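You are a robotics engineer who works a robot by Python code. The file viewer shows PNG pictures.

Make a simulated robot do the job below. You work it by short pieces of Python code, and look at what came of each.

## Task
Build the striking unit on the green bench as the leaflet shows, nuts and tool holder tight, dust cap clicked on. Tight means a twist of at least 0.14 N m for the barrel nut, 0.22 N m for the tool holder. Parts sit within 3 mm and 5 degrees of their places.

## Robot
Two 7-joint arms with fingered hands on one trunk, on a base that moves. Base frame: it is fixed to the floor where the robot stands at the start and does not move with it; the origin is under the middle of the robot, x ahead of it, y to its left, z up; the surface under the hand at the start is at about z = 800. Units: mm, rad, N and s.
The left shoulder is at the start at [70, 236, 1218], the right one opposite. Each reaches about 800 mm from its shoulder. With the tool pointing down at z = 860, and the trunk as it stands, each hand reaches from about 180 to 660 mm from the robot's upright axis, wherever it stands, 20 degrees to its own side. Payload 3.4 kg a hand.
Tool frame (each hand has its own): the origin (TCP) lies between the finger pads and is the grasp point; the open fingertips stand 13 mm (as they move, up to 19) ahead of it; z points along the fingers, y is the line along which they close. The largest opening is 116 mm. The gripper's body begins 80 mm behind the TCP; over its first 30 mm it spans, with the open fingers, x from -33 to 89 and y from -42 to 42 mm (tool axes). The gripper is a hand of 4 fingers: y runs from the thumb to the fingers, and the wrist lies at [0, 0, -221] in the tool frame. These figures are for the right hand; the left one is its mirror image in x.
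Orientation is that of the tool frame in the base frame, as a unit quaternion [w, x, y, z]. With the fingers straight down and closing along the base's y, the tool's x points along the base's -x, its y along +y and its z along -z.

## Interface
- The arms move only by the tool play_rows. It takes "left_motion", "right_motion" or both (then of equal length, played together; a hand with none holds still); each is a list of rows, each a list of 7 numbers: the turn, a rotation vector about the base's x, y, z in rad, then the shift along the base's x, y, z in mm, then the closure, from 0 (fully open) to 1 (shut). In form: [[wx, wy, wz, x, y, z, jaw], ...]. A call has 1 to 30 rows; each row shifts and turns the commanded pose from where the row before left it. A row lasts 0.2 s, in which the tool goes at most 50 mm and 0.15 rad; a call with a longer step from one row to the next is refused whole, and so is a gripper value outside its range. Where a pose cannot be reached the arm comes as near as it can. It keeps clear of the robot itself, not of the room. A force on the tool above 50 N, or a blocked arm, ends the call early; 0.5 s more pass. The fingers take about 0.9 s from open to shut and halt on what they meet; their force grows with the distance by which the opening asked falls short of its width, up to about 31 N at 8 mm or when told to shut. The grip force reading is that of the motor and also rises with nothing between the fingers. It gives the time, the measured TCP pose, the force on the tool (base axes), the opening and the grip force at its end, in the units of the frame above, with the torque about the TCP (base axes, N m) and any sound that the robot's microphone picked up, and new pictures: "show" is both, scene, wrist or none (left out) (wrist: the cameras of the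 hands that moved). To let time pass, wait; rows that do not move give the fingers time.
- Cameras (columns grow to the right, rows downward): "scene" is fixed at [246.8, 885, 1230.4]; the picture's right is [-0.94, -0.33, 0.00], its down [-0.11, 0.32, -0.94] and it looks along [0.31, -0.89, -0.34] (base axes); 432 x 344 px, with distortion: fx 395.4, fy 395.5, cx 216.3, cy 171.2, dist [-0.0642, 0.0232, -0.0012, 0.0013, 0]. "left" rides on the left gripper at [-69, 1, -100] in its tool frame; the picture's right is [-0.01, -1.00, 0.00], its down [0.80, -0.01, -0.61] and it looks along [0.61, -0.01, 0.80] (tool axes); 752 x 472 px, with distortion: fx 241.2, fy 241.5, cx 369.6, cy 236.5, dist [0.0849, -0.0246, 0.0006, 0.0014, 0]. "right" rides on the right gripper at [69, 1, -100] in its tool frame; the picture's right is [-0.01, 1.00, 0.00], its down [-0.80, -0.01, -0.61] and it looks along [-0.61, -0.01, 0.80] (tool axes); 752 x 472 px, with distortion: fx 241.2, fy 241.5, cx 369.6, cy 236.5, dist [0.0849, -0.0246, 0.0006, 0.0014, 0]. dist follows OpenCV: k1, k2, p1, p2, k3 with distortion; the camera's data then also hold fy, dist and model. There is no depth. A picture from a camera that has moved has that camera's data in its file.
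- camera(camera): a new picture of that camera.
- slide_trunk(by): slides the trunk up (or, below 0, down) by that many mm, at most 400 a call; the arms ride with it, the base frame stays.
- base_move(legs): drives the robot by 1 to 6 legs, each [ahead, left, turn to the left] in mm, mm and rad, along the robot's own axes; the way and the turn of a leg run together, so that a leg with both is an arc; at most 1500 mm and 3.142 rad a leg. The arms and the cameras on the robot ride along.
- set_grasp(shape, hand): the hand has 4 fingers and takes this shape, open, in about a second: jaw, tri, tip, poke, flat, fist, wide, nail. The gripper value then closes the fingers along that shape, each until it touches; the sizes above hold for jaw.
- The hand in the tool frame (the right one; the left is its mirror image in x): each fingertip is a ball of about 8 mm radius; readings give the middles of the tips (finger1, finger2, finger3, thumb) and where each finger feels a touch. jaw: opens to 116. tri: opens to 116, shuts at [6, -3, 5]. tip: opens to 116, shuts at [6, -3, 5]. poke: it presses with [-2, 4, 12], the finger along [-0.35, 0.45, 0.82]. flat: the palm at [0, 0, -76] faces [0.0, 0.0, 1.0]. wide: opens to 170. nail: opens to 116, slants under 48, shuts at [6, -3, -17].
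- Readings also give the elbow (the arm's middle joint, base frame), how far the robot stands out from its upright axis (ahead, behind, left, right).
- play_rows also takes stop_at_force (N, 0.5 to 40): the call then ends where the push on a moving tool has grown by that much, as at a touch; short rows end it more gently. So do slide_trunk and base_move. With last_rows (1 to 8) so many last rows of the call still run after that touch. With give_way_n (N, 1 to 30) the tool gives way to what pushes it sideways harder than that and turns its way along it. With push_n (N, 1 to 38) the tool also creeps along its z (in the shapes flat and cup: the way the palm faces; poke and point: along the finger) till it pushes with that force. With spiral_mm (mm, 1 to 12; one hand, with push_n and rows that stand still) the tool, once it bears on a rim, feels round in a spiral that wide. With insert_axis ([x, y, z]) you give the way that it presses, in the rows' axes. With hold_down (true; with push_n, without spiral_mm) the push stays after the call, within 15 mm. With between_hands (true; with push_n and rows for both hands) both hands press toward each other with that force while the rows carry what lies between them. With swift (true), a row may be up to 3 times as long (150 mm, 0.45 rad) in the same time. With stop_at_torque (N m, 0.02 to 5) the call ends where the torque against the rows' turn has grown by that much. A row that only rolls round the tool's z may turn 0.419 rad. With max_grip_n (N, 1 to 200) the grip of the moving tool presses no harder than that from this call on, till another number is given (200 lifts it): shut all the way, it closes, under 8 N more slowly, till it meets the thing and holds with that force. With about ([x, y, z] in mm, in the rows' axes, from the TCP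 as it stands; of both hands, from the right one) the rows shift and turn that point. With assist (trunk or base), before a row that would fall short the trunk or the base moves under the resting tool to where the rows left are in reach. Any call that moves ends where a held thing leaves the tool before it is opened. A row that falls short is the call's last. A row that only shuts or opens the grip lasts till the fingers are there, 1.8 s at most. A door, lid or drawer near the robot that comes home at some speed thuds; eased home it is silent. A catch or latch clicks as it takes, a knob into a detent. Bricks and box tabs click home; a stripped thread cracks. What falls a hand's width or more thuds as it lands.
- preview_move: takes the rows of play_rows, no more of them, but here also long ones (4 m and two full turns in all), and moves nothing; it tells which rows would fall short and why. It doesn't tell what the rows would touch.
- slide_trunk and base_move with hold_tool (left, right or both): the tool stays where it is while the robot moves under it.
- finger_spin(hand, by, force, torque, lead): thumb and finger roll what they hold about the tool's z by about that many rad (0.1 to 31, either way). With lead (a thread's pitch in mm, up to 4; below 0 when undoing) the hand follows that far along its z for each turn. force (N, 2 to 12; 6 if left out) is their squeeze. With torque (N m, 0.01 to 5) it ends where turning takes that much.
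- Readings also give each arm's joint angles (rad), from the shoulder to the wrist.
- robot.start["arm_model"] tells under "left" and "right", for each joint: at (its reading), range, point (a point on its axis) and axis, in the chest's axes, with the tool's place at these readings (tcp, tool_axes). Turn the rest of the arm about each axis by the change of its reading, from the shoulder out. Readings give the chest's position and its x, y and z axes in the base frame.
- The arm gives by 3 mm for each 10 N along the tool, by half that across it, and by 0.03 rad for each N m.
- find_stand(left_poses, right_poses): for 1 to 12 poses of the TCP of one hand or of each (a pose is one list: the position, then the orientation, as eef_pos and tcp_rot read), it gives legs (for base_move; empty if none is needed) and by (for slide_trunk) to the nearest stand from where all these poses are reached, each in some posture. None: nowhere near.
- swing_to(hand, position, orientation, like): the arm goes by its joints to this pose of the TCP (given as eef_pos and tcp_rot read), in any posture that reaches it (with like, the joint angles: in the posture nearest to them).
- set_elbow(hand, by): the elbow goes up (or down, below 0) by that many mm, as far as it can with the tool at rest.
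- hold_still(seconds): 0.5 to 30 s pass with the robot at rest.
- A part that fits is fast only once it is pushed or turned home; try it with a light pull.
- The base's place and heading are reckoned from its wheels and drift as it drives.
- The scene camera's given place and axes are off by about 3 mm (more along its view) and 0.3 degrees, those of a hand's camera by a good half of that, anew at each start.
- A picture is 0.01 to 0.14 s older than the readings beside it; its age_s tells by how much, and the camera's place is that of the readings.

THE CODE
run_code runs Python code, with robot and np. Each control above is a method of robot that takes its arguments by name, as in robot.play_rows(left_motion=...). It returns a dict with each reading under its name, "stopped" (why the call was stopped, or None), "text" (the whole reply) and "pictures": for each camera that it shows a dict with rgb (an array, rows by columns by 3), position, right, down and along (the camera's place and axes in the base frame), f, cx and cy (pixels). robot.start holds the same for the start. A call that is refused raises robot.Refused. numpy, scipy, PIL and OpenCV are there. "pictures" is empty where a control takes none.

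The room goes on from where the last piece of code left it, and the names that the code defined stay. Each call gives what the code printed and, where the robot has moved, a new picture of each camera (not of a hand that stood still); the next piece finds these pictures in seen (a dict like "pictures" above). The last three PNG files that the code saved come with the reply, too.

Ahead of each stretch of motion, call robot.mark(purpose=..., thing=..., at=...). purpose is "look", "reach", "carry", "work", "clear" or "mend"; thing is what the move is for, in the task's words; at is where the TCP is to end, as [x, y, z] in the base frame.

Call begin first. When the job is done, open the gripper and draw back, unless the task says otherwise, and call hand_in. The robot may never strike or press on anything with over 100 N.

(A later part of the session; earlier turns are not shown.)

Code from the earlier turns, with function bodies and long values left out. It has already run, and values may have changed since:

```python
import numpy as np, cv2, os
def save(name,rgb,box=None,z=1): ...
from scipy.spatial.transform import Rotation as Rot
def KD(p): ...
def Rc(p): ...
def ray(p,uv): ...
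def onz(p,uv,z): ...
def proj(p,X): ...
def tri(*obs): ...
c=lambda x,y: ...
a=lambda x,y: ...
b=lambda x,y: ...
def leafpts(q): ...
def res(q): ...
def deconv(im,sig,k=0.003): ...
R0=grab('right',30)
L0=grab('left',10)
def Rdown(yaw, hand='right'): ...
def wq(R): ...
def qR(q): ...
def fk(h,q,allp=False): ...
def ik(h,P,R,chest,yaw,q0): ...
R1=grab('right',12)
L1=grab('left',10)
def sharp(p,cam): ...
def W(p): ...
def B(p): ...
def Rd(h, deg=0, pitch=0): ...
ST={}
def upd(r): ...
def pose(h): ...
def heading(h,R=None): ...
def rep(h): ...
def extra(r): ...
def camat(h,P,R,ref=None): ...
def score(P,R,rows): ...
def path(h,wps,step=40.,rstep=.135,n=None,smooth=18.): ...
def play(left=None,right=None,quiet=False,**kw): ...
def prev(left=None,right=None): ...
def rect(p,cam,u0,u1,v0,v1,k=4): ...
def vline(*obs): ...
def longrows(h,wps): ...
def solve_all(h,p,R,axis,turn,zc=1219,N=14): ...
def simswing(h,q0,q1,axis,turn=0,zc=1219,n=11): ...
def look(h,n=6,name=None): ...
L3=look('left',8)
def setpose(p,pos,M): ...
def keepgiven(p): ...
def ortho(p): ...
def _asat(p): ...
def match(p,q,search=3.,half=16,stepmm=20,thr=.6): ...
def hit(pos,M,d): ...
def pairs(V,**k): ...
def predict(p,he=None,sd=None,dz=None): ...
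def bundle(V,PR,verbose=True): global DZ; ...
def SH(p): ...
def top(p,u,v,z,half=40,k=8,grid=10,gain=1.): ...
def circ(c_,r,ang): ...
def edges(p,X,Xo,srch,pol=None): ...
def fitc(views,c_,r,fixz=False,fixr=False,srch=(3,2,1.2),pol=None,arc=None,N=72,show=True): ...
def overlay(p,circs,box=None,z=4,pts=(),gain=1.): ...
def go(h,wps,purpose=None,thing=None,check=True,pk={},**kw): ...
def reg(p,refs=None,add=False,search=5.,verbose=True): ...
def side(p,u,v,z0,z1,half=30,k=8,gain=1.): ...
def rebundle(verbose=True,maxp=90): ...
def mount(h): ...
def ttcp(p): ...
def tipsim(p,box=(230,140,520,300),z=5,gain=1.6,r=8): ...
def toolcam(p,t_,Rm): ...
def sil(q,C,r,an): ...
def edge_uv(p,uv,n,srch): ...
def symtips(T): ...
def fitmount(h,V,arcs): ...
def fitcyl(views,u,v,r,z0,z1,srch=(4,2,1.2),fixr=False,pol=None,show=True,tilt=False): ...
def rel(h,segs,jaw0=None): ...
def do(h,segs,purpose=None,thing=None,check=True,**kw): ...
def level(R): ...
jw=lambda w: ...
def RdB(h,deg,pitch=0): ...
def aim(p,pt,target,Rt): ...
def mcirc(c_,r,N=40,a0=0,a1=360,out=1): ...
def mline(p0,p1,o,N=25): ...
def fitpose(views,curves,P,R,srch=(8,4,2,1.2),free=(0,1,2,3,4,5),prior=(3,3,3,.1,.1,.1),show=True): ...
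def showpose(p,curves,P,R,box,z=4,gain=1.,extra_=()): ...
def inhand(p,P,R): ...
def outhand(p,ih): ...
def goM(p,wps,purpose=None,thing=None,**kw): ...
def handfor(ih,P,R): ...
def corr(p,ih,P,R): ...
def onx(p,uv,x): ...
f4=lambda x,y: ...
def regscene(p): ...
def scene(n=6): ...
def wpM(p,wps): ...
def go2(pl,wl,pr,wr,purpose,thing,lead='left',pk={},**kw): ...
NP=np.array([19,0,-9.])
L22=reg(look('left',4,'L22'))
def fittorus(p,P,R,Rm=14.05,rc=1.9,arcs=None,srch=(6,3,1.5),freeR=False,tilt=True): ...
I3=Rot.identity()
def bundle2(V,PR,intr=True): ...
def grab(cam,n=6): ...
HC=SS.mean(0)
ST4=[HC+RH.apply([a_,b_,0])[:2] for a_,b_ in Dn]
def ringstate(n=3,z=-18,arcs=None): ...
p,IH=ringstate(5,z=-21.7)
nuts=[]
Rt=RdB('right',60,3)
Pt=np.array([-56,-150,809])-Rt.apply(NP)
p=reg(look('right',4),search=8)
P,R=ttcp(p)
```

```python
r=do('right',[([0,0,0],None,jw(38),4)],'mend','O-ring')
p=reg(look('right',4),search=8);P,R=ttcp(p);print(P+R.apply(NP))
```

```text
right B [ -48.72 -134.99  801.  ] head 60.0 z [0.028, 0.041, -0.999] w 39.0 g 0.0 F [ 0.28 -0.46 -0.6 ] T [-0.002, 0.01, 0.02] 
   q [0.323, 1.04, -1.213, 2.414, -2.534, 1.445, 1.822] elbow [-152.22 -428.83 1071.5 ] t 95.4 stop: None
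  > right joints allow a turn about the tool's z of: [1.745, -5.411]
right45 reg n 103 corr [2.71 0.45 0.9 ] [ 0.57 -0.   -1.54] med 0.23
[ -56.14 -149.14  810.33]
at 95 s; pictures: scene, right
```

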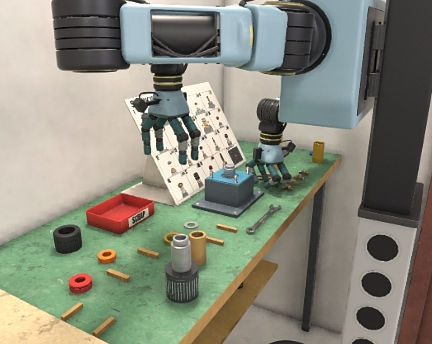

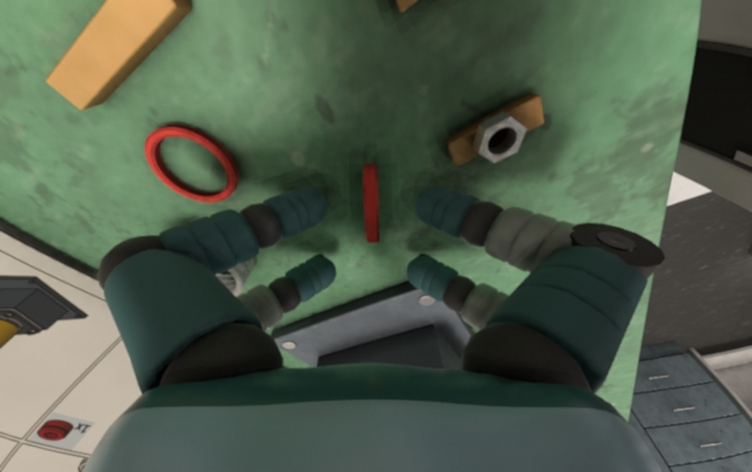

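```python
t_=np.array([np.cos(np.radians(-30)),np.sin(np.radians(-30)),0])
r=do('right',[(t_*12+[0,0,14],None,None,2),(t_*12,None,None,4)],'mend','O-ring')
p=reg(look('right',4),search=8);P,R=ttcp(p);print(P+R.apply(NP))
```

```text
right B [ -28.08 -147.36  813.7 ] head 60.0 z [0.028, 0.044, -0.999] w 38.4 g 0.0 F [ 0.08 -1.1   0.3 ] T [0.021, -0.007, 0.01] 
   q [0.363, 1.08, -1.157, 2.41, -2.435, 1.442, 1.773] elbow [-149.09 -433.79 1078.5 ] t 97.2 stop: None
  > right joints allow a turn about the tool's z of: [1.745, -5.061]
right46 reg n 142 corr [ 2.1  -0.95  0.34] [-0.34  0.8  -1.82] med 0.26
[ -36.25 -161.36  823.4 ]
at 97 s; pictures: scene, right
```

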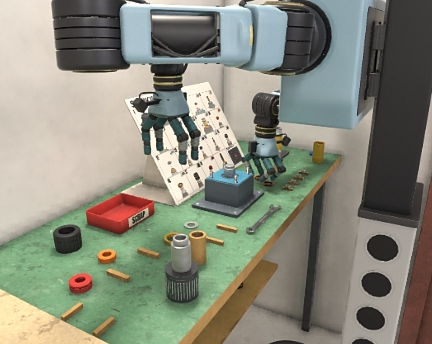

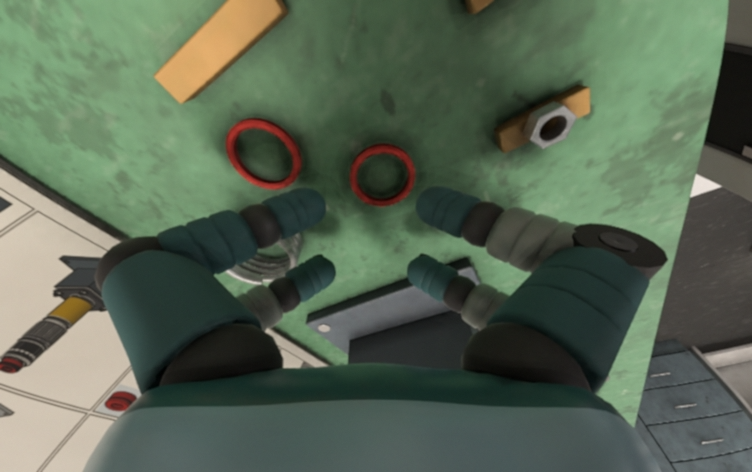

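```python
def ringflat(p,X): return fittorus(p,np.r_[X[:2],804.8],I3,arcs=[(-60,60),(110,250)],freeR=True,tilt=False,srch=(9,5,2,1.2))[0]
Po=ringflat(p,B(onz(p,(383,175),804.8)));OA=ringflat(p,B(onz(p,(263,154),804.8)))
RO=RdB('right',60,3);NQ=np.array([18.8,0,-9]);d,w=aim(p,NQ,np.r_[Po[:2],807],RO);print(d)
r=do('right',[(d*[1,1,.4],w,jw(29),2),(d*[0,0,.6],None,None,2)],'reach','O-ring')
p=reg(look('right',4),search=8);Po=ringflat(p,Po);d,w=aim(p,NQ,np.r_[Po[:2],804],RO);print(d)
```

```text
torus [ -41.28 -158.6   804.8 ] normal [0.0, 0.0, 1.0] R 14.02 r 1.88 n 122 med 0.19
torus [  -0.19 -194.09  804.8 ] normal [0.0, 0.0, 1.0] R 13.99 r 1.97 n 122 med 0.20
[ -5.14   2.62 -16.37]
right B [ -35.02 -145.13  798.2 ] head 59.9 z [0.028, 0.041, -0.999] w 29.4 g 0.1 F [-0.38  0.45  0.2 ] T [-0.008, -0.011, 0.0] 
   q [0.337, 1.061, -1.183, 2.379, -2.485, 1.414, 1.775] elbow [-152.55 -434.96 1072.1 ] t 98.4 stop: None
  > right joints allow a turn about the tool's z of: [1.745, -5.061]
right47 reg n 196 corr [ 2.36 -0.01  0.99] [-0.16 -0.11 -0.43] med 0.27
torus [ -41.23 -158.52  804.8 ] normal [0.0, 0.0, 1.0] R 14.02 r 1.96 n 122 med 0.22
[ 0.19  0.57 -4.  ]
at 98 s; pictures: scene, right
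```

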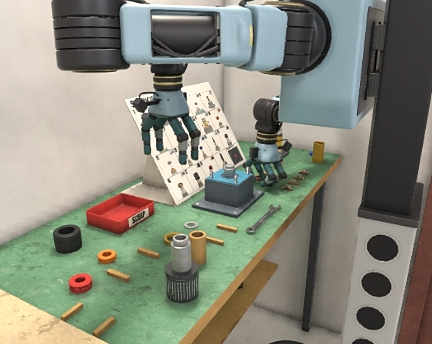

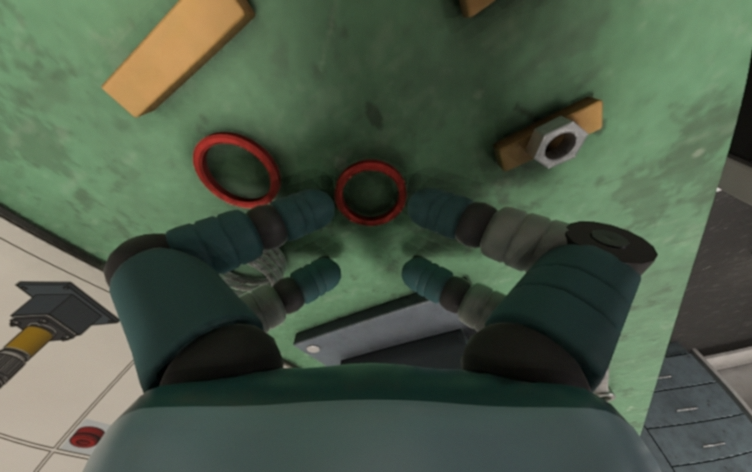

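```python
r=do('right',[(d,None,None,1),([0,0,0],None,None,4)],'reach','O-ring',push_n=8,quiet=True)
r=do('right',[([0,0,0],None,1,1),([0,0,0],None,1,3)],push_n=8,max_grip_n=18);print(ST['right_fingertips'])
r=do('right',[([0,0,5],None,1,1),([0,0,5],None,1,1),([0,0,6],None,1,1)],'carry','O-ring',max_grip_n=8);print(ST['right_fingertips'])
p,IH=ringstate(z=-9,arcs=[(-50,50),(110,250)])
r=upd(robot.hold_still(seconds=1.5));extra(r);print(ST['right_width'],ST['right_grasp_force'])
p,IH=ringstate(z=-9,arcs=[(-50,50),(110,250)])
```

```text
> right_touch: [[23.0, 19.9, -9.0], -, -, [23.0, -20.9, -8.6]]
  > right joints allow a turn about the tool's z of: [1.745, -5.411]
right B [ -34.05 -144.27  790.6 ] head 60.0 z [0.028, 0.044, -0.999] w 16.5 g 5.3 F [0.73 1.13 4.6 ] T [-0.107, 0.033, 0.02] 
   q [0.33, 1.054, -1.187, 2.358, -2.496, 1.398, 1.77] elbow [-156.96 -432.13 1071.4 ] t 101.6 stop: None
  > right_touch: [[20.9, 16.7, -12.4], -, -, [21.9, -16.9, -10.6]]
  > right joints allow a turn about the tool's z of: [1.745, -5.411]
[[19.0, 19.8, -19.4], [-18.2, 7.1, -17.0], [-19.0, -7.5, -16.8], [18.7, -20.1, -18.8]]
right B [ -34.07 -144.17  804.8 ] head 60.0 z [0.025, 0.044, -0.999] w 13.4 g 7.7 F [-0.47  0.43  0.5 ] T [-0.002, 0.01, -0.03] 
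   q [0.342, 1.066, -1.168, 2.396, -2.468, 1.429, 1.777] elbow [-154.34 -434.54 1076.7 ] t 102.7 stop: None
  > right_touch: [[15.6, 14.9, -10.3], -, -, [19.5, -15.8, -9.8]]
  > right joints allow a turn about the tool's z of: [1.745, -5.061]
[[19.3, 18.2, -18.0], [-19.2, 5.7, -19.3], [-19.0, -5.8, -17.8], [19.0, -17.6, -18.1]]
torus [ -40.01 -158.33  814.79] normal [0.009, -0.025, 1.0] R 14.02 r 1.96 n 122 med 0.20
in hand [18.52 -0.04 -9.18]
  > right_touch: [[16.2, 15.3, -10.1], -, -, [19.9, -14.7, -10.3]]
13.4 8.3
torus [ -39.98 -158.01  814.64] normal [0.002, -0.033, 0.999] R 14.02 r 1.98 n 122 med 0.19
in hand [18.35 -0.05 -8.82]
at 104 s; pictures: scene, right
```

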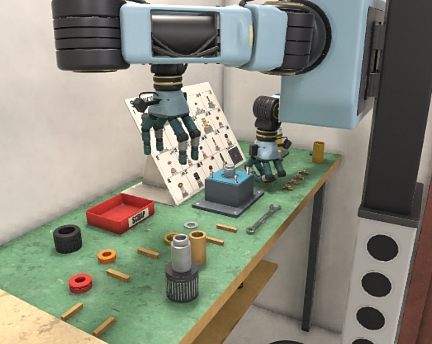

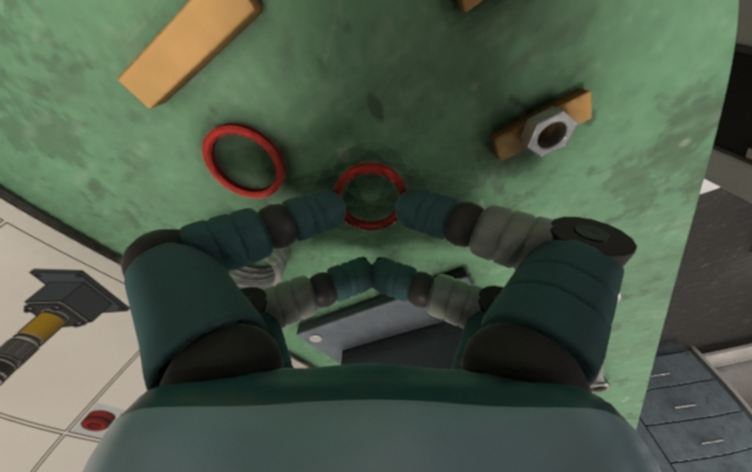

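```python
IH=(np.array([18.4,0,-9.0]),IH[1]);P,R=ttcp(p);Rt=RdB('right',58,1.5);Pt=np.r_[HC,911]-Rt.apply(IH[0]);print(Pt)
r=goM(p,[(P+[30,20,55],None),(Pt+[0,-85,8],Rt),(Pt+[0,-15,5],Rt),(Pt,Rt)],'carry','O-ring',pk=dict(step=26,smooth=14))
p,IH=ringstate(5,z=-9,arcs=[(-50,50),(110,250)])
save('a.png',overlay(p,[[*HC,903.7,11],[*HC,897.5,15]]+[[*q,893.4,3] for q in ST4],(280,90,470,270),6,gain=1.3))
```

```text
[ 13.65  16.36 902.48]
right B [ 12.15  13.81 901.5 ] head 58.2 z [0.019, 0.022, -1.0] w 13.1 g 7.8 F [-0.25 -0.34 -0.3 ] T [0.008, 0.011, -0.01] 
   q [0.976, 0.421, -1.414, 2.164, -2.105, 1.759, 2.196] elbow [   3.35 -291.29 1074.2 ] t 106.7 stop: None
  > right_touch: [[16.2, 15.1, -10.6], -, -, [15.5, -15.7, -9.8]]
  > right joints allow a turn about the tool's z of: [1.047, -5.411]
torus [  4.58  -1.06 912.42] normal [0.004, -0.014, 1.0] R 14.02 r 1.92 n 119 med 0.17
in hand [19.07 -0.32 -9.86]
box (280, 90, 470, 270) z 6
at 107 s; pictures: scene, right, a.png
```

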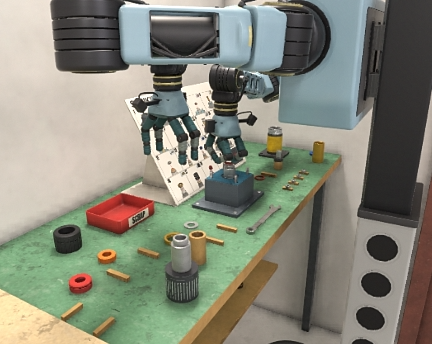

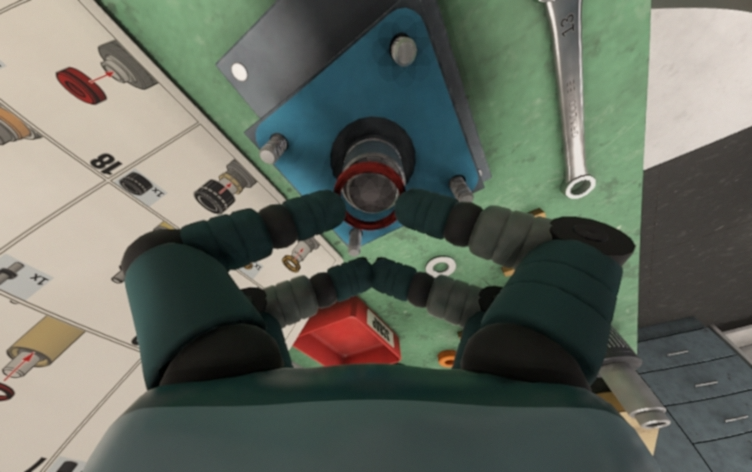

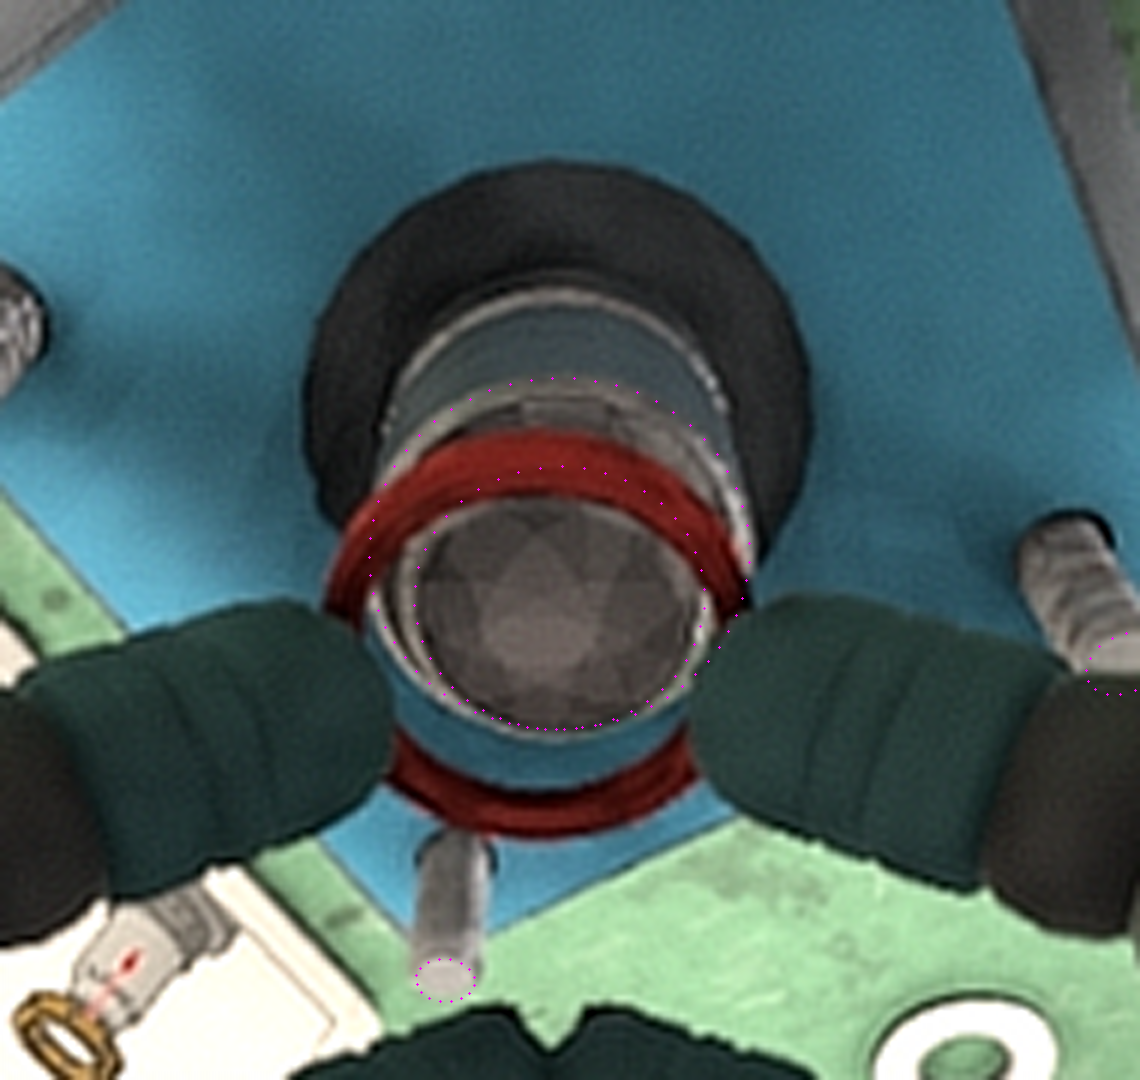

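```python
r=do('right',[([-.6,1.8,-5.3],None,None,2)],'carry','O-ring')
p,IH=ringstate(4,z=-9,arcs=[(-50,50),(110,250)])
save('a.png',overlay(p,[[*HC,903.7,11],[*HC,897.5,15]],(315,135,425,245),10,gain=1.5))
```

```text
right B [ 10.03  16.91 894.8 ] head 58.2 z [0.018, 0.024, -1.0] w 13.1 g 7.9 F [-0.15  0.28 -0.3 ] T [-0.033, 0.015, 0.05] 
   q [0.965, 0.417, -1.428, 2.154, -2.121, 1.745, 2.194] elbow [  -0.82 -289.93 1074.3 ] t 107.5 stop: None
  > right_touch: [[16.0, 14.6, -10.3], -, -, [15.2, -16.3, -9.8]]
  > right joints allow a turn about the tool's z of: [1.047, -5.411]
torus [  3.37   1.27 906.28] normal [0.005, -0.015, 1.0] R 14.02 r 1.90 n 122 med 0.20
in hand [ 19.12  -0.3  -10.02]
box (315, 135, 425, 245) z 10
at 107 s; pictures: scene, right, a.png
```

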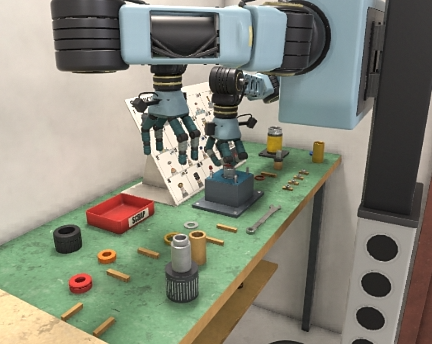

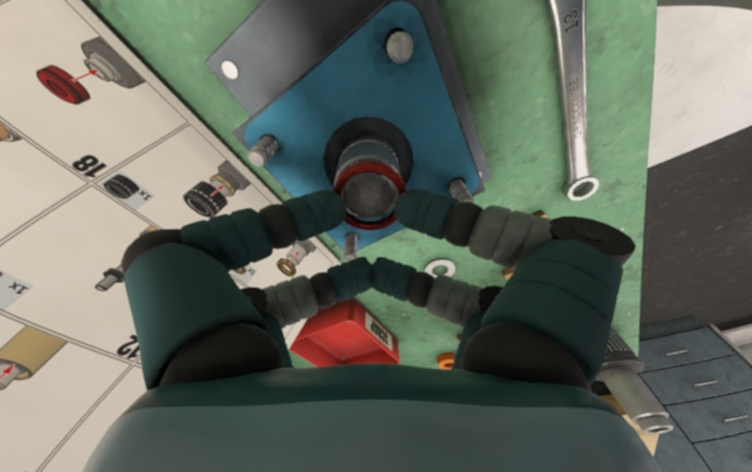

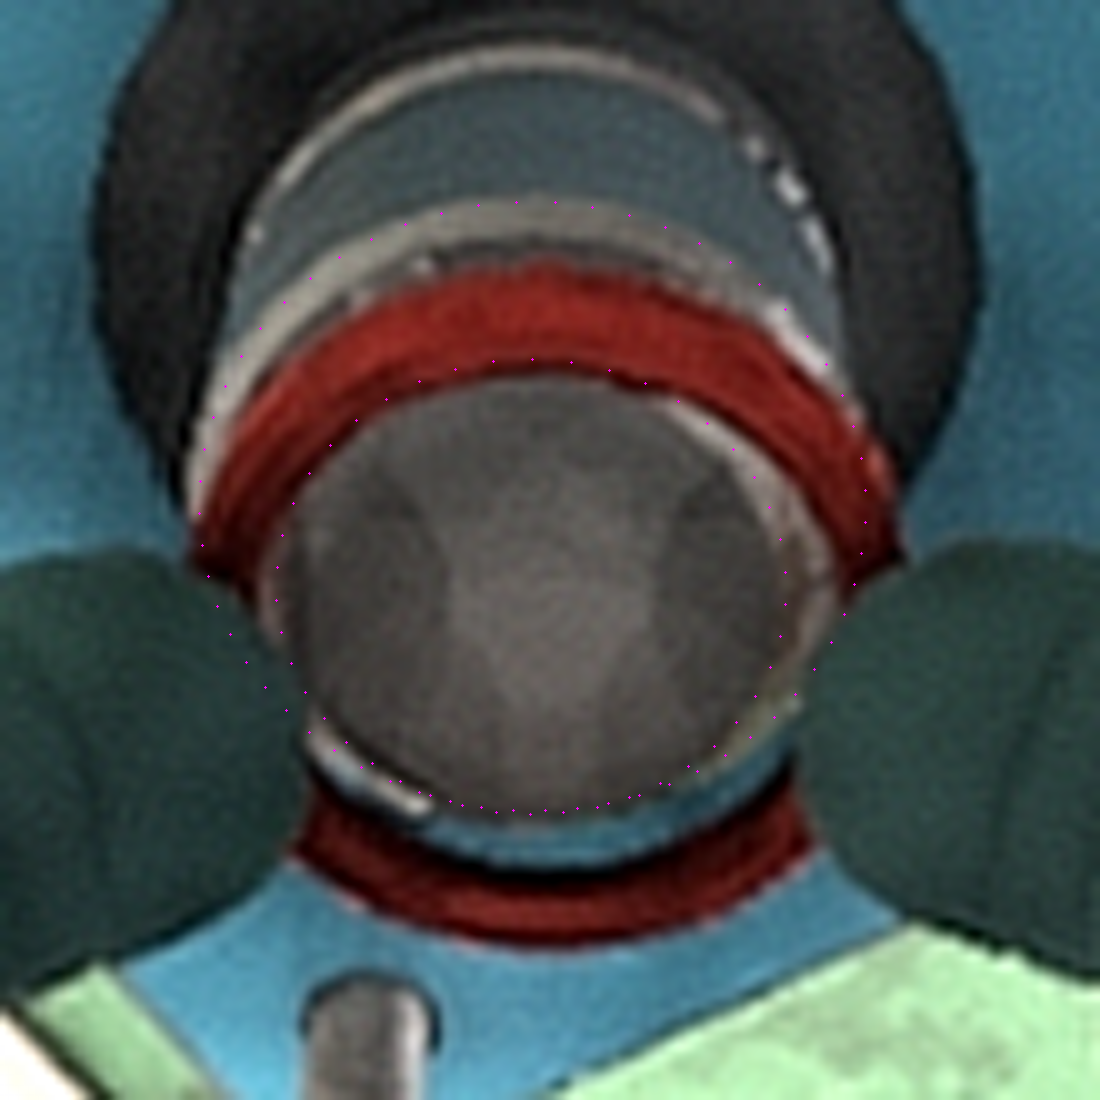

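```python
r=do('right',[([.35,-.45,-.8],None,None,1),([0,0,-4.7],None,None,3)],'carry','O-ring')
p,IH=ringstate(4,z=-9,arcs=[(-50,50),(110,250)])
save('a.png',overlay(p,[[*HC,903.7,11]],(315,135,425,245),10,gain=1.5))
```

```text
right B [ 11.    14.03 891.2 ] head 58.2 z [0.018, 0.024, -1.0] w 13.1 g 7.5 F [-1.   -0.06  1.3 ] T [-0.003, 0.02, 0.0] 
   q [0.958, 0.424, -1.436, 2.152, -2.135, 1.733, 2.19] elbow [   0.42 -291.96 1069.8 ] t 109.2 stop: None
  > right_touch: [[16.7, 14.3, -10.0], -, -, [15.9, -16.6, -9.9]]
  > right joints allow a turn about the tool's z of: [1.047, -5.411]
torus [  2.78   0.68 902.06] normal [-0.028, -0.031, 0.999] R 14.02 r 1.45 n 120 med 0.57
in hand [ 18.94  -0.32 -10.77]
box (315, 135, 425, 245) z 10
at 109 s; pictures: scene, right, a.png
```

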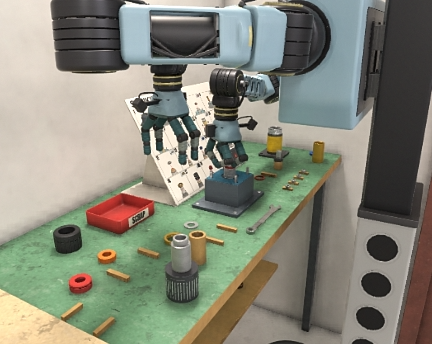

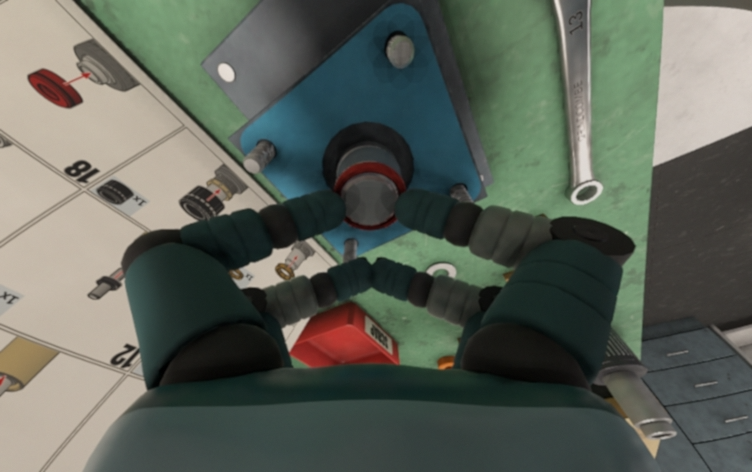

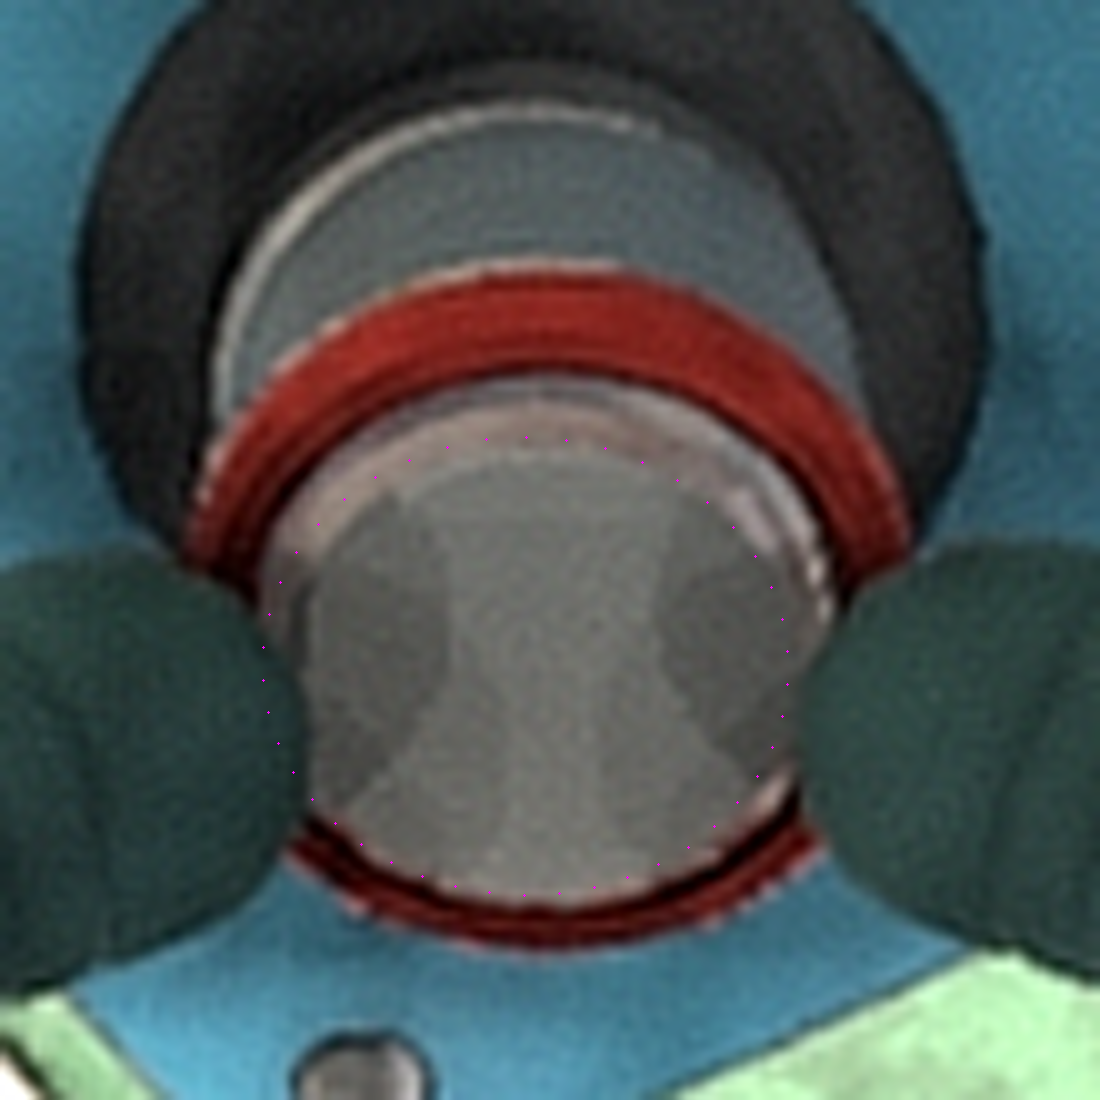

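```python
r=do('right',[([0,0,0],None,jw(36),1)],'clear','O-ring')
p=reg(look('right',5),search=8);LL=reg(look('left',6));S=scene()
save('a.png',overlay(p,[[*HC,903.7,11]],(300,125,440,255),8,gain=1.5));save('b.png',np.hstack([side(S,*HC,870,920,25,12),side(LL,*HC,870,920,25,12,1.2)]))
fittorus(p,[*HC,899.3],I3,Rm=14.02,arcs=[(100,260)])
```

```text
right B [ 10.87  13.61 891.  ] head 58.2 z [0.018, 0.024, -1.0] w 34.3 g 0.0 F [ 0.15 -0.28  0.3 ] T [-0.007, -0.021, 0.04] 
   q [0.958, 0.424, -1.436, 2.154, -2.135, 1.733, 2.19] elbow [   0.42 -291.96 1069.8 ] t 110.3 stop: None
  > right joints allow a turn about the tool's z of: [1.047, -5.411]
right53 reg n 339 corr [ 2.   -1.93 -0.59] [ 1.09  0.75 -0.12] med 0.32
left54 reg n 946 corr [ 0.53 -0.68 -0.63] [ 2.07  0.49 -1.48] med 0.24
box (300, 125, 440, 255) z 8
torus [  2.92   0.47 900.33] normal [-0.012, 0.038, 0.999] R 14.02 r 1.81 n 62 med 0.27
at 110 s; pictures: scene, right, a.png, b.png
```

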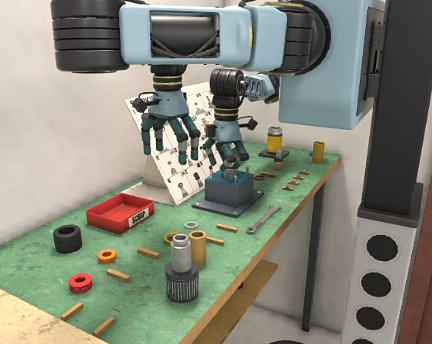

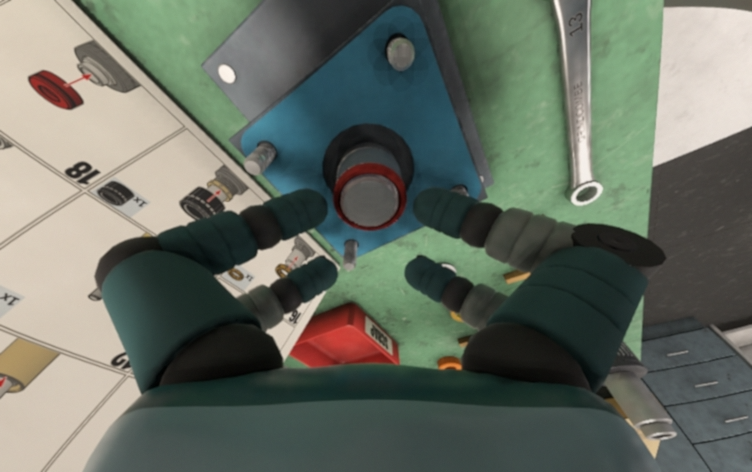

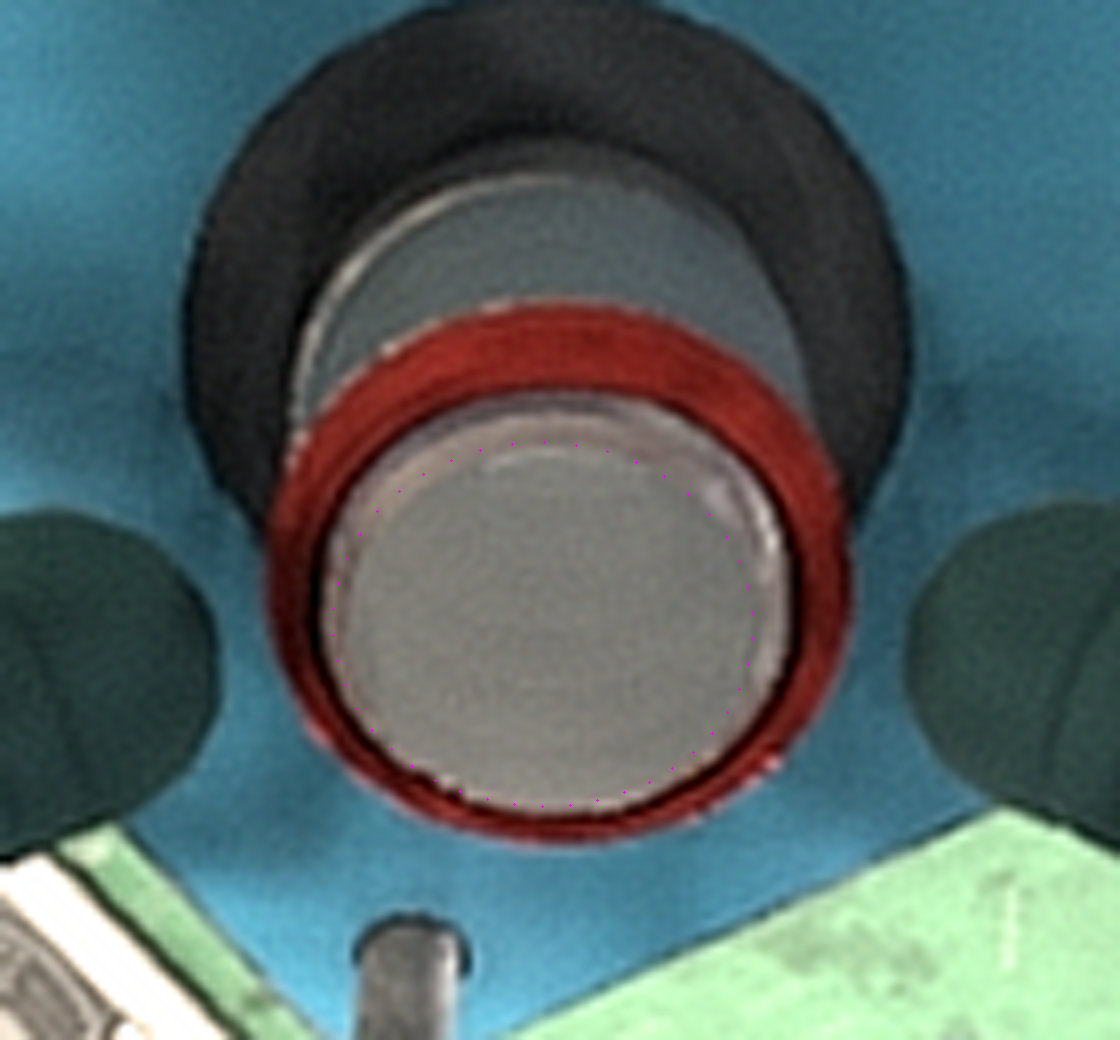

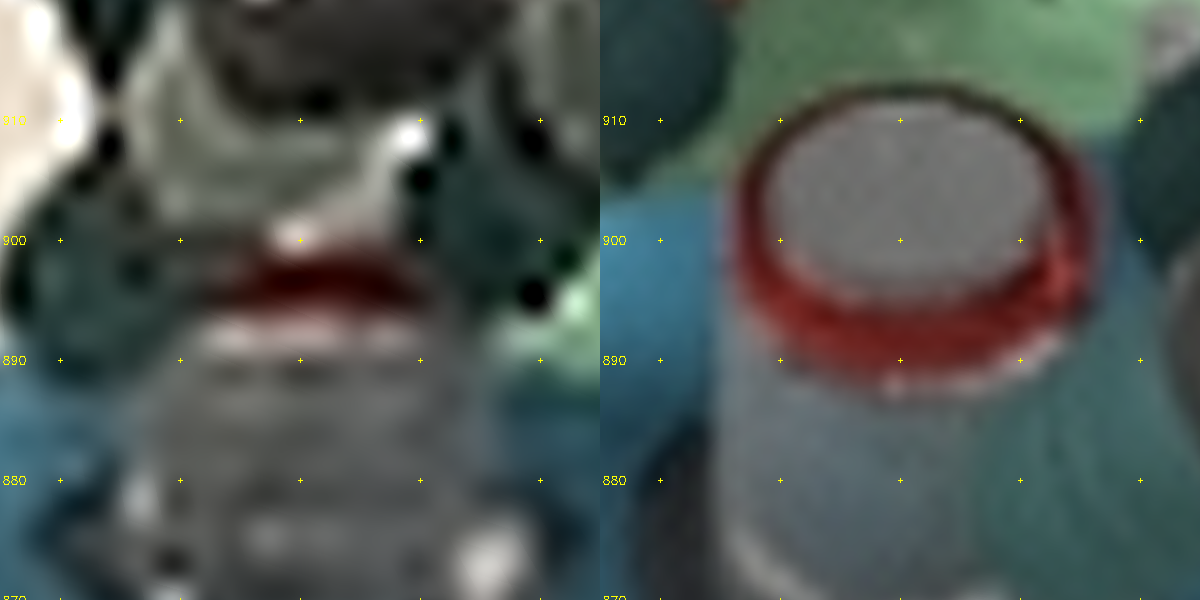

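```python
tb=fitcyl([R0,R1,L1,L3,L0],-112.4,-446,18.7,812,860,srch=(2,1.5));tt=fitc([R0,R1,L1,L3,L0],[tb[0],tb[1],870],16.4,srch=(2,1.5),pol=[1,1,1])
RT=RdB('right',10);P,R=ttcp(p)
wps=[(P+[0,0,32],None,jw(40)),([35,-190,930],RdB('right',40)),([0,-335,925],RdB('right',20)),([-75,-425,915],RT),([tb[0],tb[1],892],RT)]
a_=wpM(p,wps);back=[(w[0],w[1]) for w in a_[1:]]
prev(right=longrows('right',[(a_[0][0],pose('right')[1])]+back+[(back[-1][0]-[0,0,50],back[-1][1])]+back[::-1]+[(W([4,0,960]),Rd('right',55)),(W([4,0,910]),Rd('right',55))]))
```

```text
axis [-112.44 -444.86] dia 37.27 tilt deg [0. 0.] n 143 med 0.21
c [-112.04 -444.07  870.11] dia 31.81 n 360 med 0.21
PREVIEW every row is in reach
right fingertips at the last pose, as now bent (base frame): [[509.0, -29.0, 927.0], [535.0, -2.0, 926.0], [571.0, -37.0, 926.0], [545.0, -63.0, 926.0]]
at 110 s; pictures: scene
```

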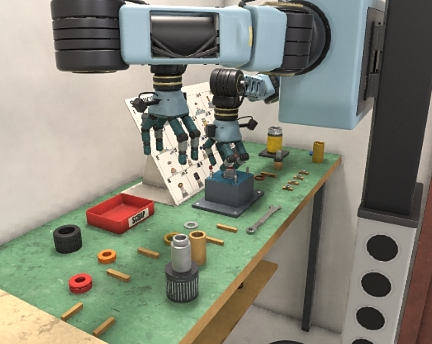

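```python
r=goM(p,wps,'reach','cylinder')
if r:
    p=reg(look('right',6,'R55'),search=8,add=True);print(ttcp(p)[0])
    tt=fitc([p],[tb[0],tb[1],870.2],16.2,fixz=True,srch=(5,2,1.2),pol=[1,1,1]);t2=fitcyl([p,R1,L1,L3],tb[0],tb[1],18.7,812,862,srch=(3,1.5))
    save('a.png',np.clip(SH(p)*1.2,0,255),(270,60,470,260),5.5)
```

```text
right B [-116.7  -445.58  888.8 ] head 9.9 z [0.001, -0.004, -1.0] w 39.0 g 0.1 F [-0.13  0.18 -0.4 ] T [0.025, -0.026, -0.02] 
   q [0.843, 2.292, -1.623, 2.34, -1.658, 0.805, 1.475] elbow [-337.14 -429.09 1322.1 ] t 114.7 stop: None
  > right joints allow a turn about the tool's z of: [1.571, -4.363]
R55 reg n 432 corr [ 2.33  0.74 -0.07] [ 0.67  0.68 -0.93] med 0.23
[-111.14 -443.93  891.05]
c [-112.43 -444.51  870.2 ] dia 31.96 n 71 med 0.17
axis [-112.38 -444.69] dia 37.18 tilt deg [0. 0.] n 115 med 0.23
at 115 s; pictures: scene, right, a.png
```

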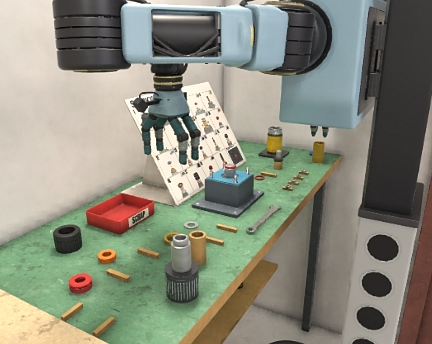

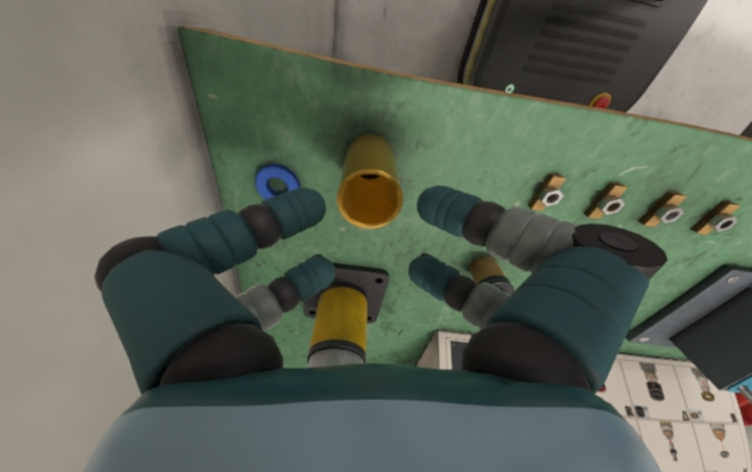

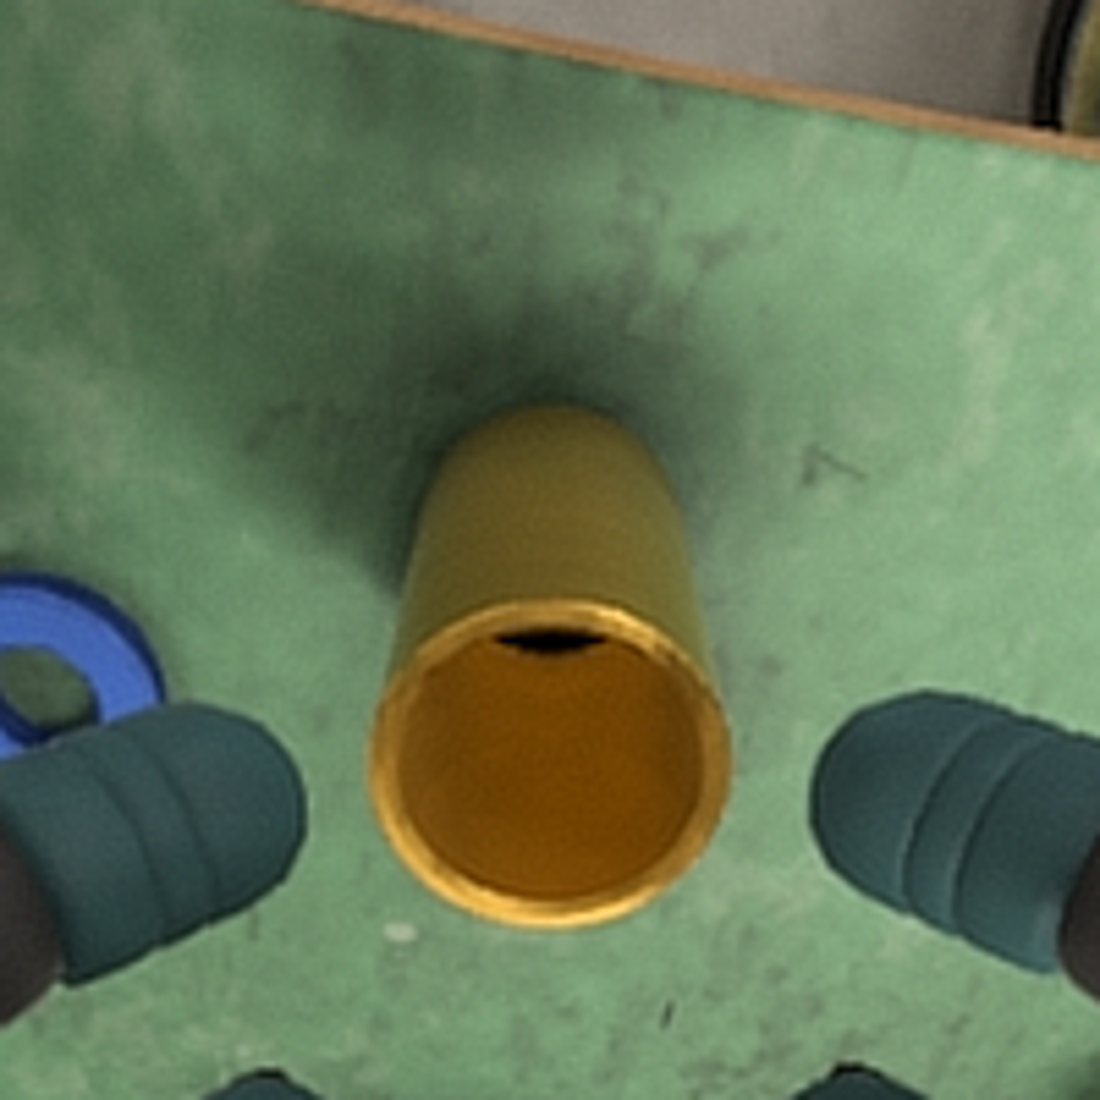

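```python
TB=np.array([-112.4,-444.65]);d,w=aim(p,[0,0,-17.5],[*TB,858],RT);print(d,w)
r=do('right',[(d*[1,1,.4],w,jw(32),2),(d*[0,0,.6],None,None,3)],'reach','cylinder')
p=reg(look('right',3),search=8);print(ttcp(p)[0])
```

```text
[ -1.26  -0.72 -50.55] [ 0. -0.  0.]
right B [-117.08 -446.35  841.  ] head 10.2 z [-0.0, 0.002, -1.0] w 31.7 g 0.0 F [ 0.38  0.77 -0.3 ] T [-0.031, 0.005, 0.01] 
   q [0.81, 2.14, -1.731, 2.248, -1.796, 0.693, 1.574] elbow [-304.91 -451.85 1301.5 ] t 116.2 stop: None
  > right joints allow a turn about the tool's z of: [1.396, -4.712]
right56 reg n 356 corr [2.36 0.99 1.21] [-0.66 -1.38  0.31] med 0.23
[-112.51 -444.41  842.59]
at 116 s; pictures: scene, right
```

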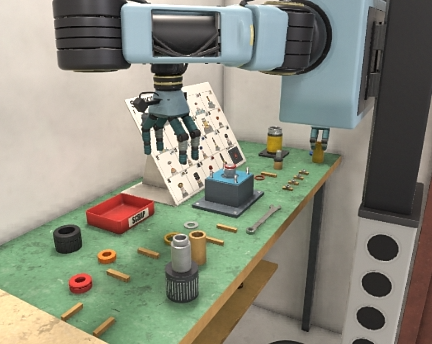

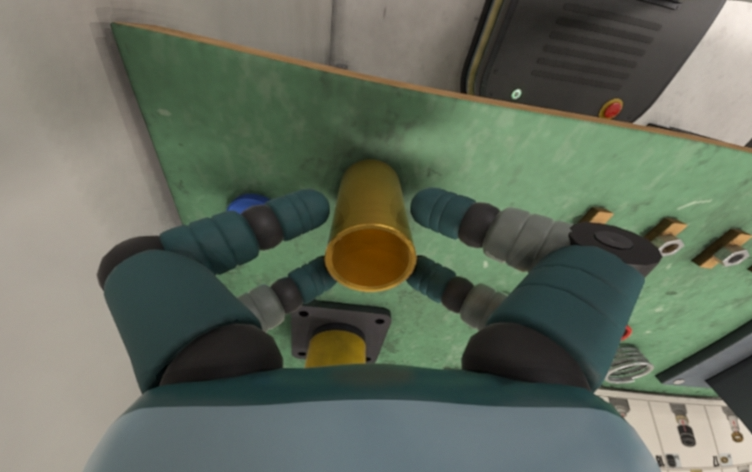

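```python
TM=[(mcirc([0,0,0],16.0,60),[1,1,0]),(mcirc([0,0,0],18.6,30,-70,70),None),(mcirc([0,0,-67],18.6,20,125,235),[-1,0,1])]
def tubefit(p,P,R,extra_views=()):
    hd=np.radians(heading(p['hand']));Rz=Rot.from_euler('z',hd)
    return fitpose([p],TM,P,Rot.from_rotvec(np.cross([0,0,1],R.apply([0,0,1])))*Rz,srch=(8,4,2,1.2),free=(0,1,2,3,4))
Pt_,Rt_=tubefit(p,[*TB,870.2],I3);IH=inhand(p,Pt_,Rt_);print(IH[0])
r=do('right',[([0,0,0],None,1,1)],'reach','cylinder',max_grip_n=10);print(ST['right_fingertips'])
r=do('right',[([0,0,15],None,1,2)],'carry','cylinder');print(ST['right_fingertips'])
p=reg(look('right',4),search=8);Pt_,Rt_=tubefit(p,*outhand(p,IH));IH=inhand(p,Pt_,Rt_);print(IH[0]);save('a.png',showpose(p,TM,Pt_,Rt_,(290,130,450,310),6,1.3))
```

```text
pose [-114.67 -445.1   871.62] rot deg [ 0.24 -1.82 10.19] n 105 med 0.29
[  2.31  -0.22 -29.03]
right B [-116.41 -446.75  839.4 ] head 10.2 z [-0.0, 0.002, -1.0] w 17.0 g 7.1 F [ 0.43  0.47 -0.3 ] T [0.02, 0.003, 0.05] 
   q [0.81, 2.138, -1.733, 2.248, -1.799, 0.693, 1.576] elbow [-306.07 -454.67 1300.8 ] t 117.5 stop: None
  > right_touch: [[13.8, 9.8, -19.2], [-14.4, 13.9, -18.8], [-15.3, -12.6, -18.2], [13.8, -11.5, -19.2]]
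  > right joints allow a turn about the tool's z of: [1.396, -4.712]
[[19.4, 14.6, -19.6], [-18.9, 16.9, -17.4], [-18.4, -18.1, -18.6], [18.8, -14.5, -18.4]]
right B [-117.43 -446.71  855.2 ] head 10.2 z [-0.002, 0.002, -1.0] w 16.8 g 10.1 F [ 0.13  0.43 -1.6 ] T [0.008, 0.011, 0.03] 
   q [0.81, 2.187, -1.691, 2.278, -1.747, 0.726, 1.538] elbow [-316.67 -446.76 1308.4 ] t 118.6 stop: None
  > right_touch: [[14.2, 11.3, -18.2], [-13.0, 14.7, -17.4], [-14.5, -13.1, -17.6], [14.0, -11.0, -19.8]]
  > right joints allow a turn about the tool's z of: [1.571, -4.538]
[[19.4, 14.6, -19.6], [-18.9, 16.9, -17.4], [-19.0, -16.8, -16.6], [18.8, -14.5, -18.4]]
right57 reg n 418 corr [2.21 0.99 0.66] [ 0.23 -1.14 -1.97] med 0.22
pose [-113.08 -444.8   888.46] rot deg [ 0.11  0.25 10.2 ] n 90 med 0.20
[  1.41   0.32 -30.65]
box (290, 130, 450, 310) z 6
at 119 s; pictures: scene, right, a.png
```

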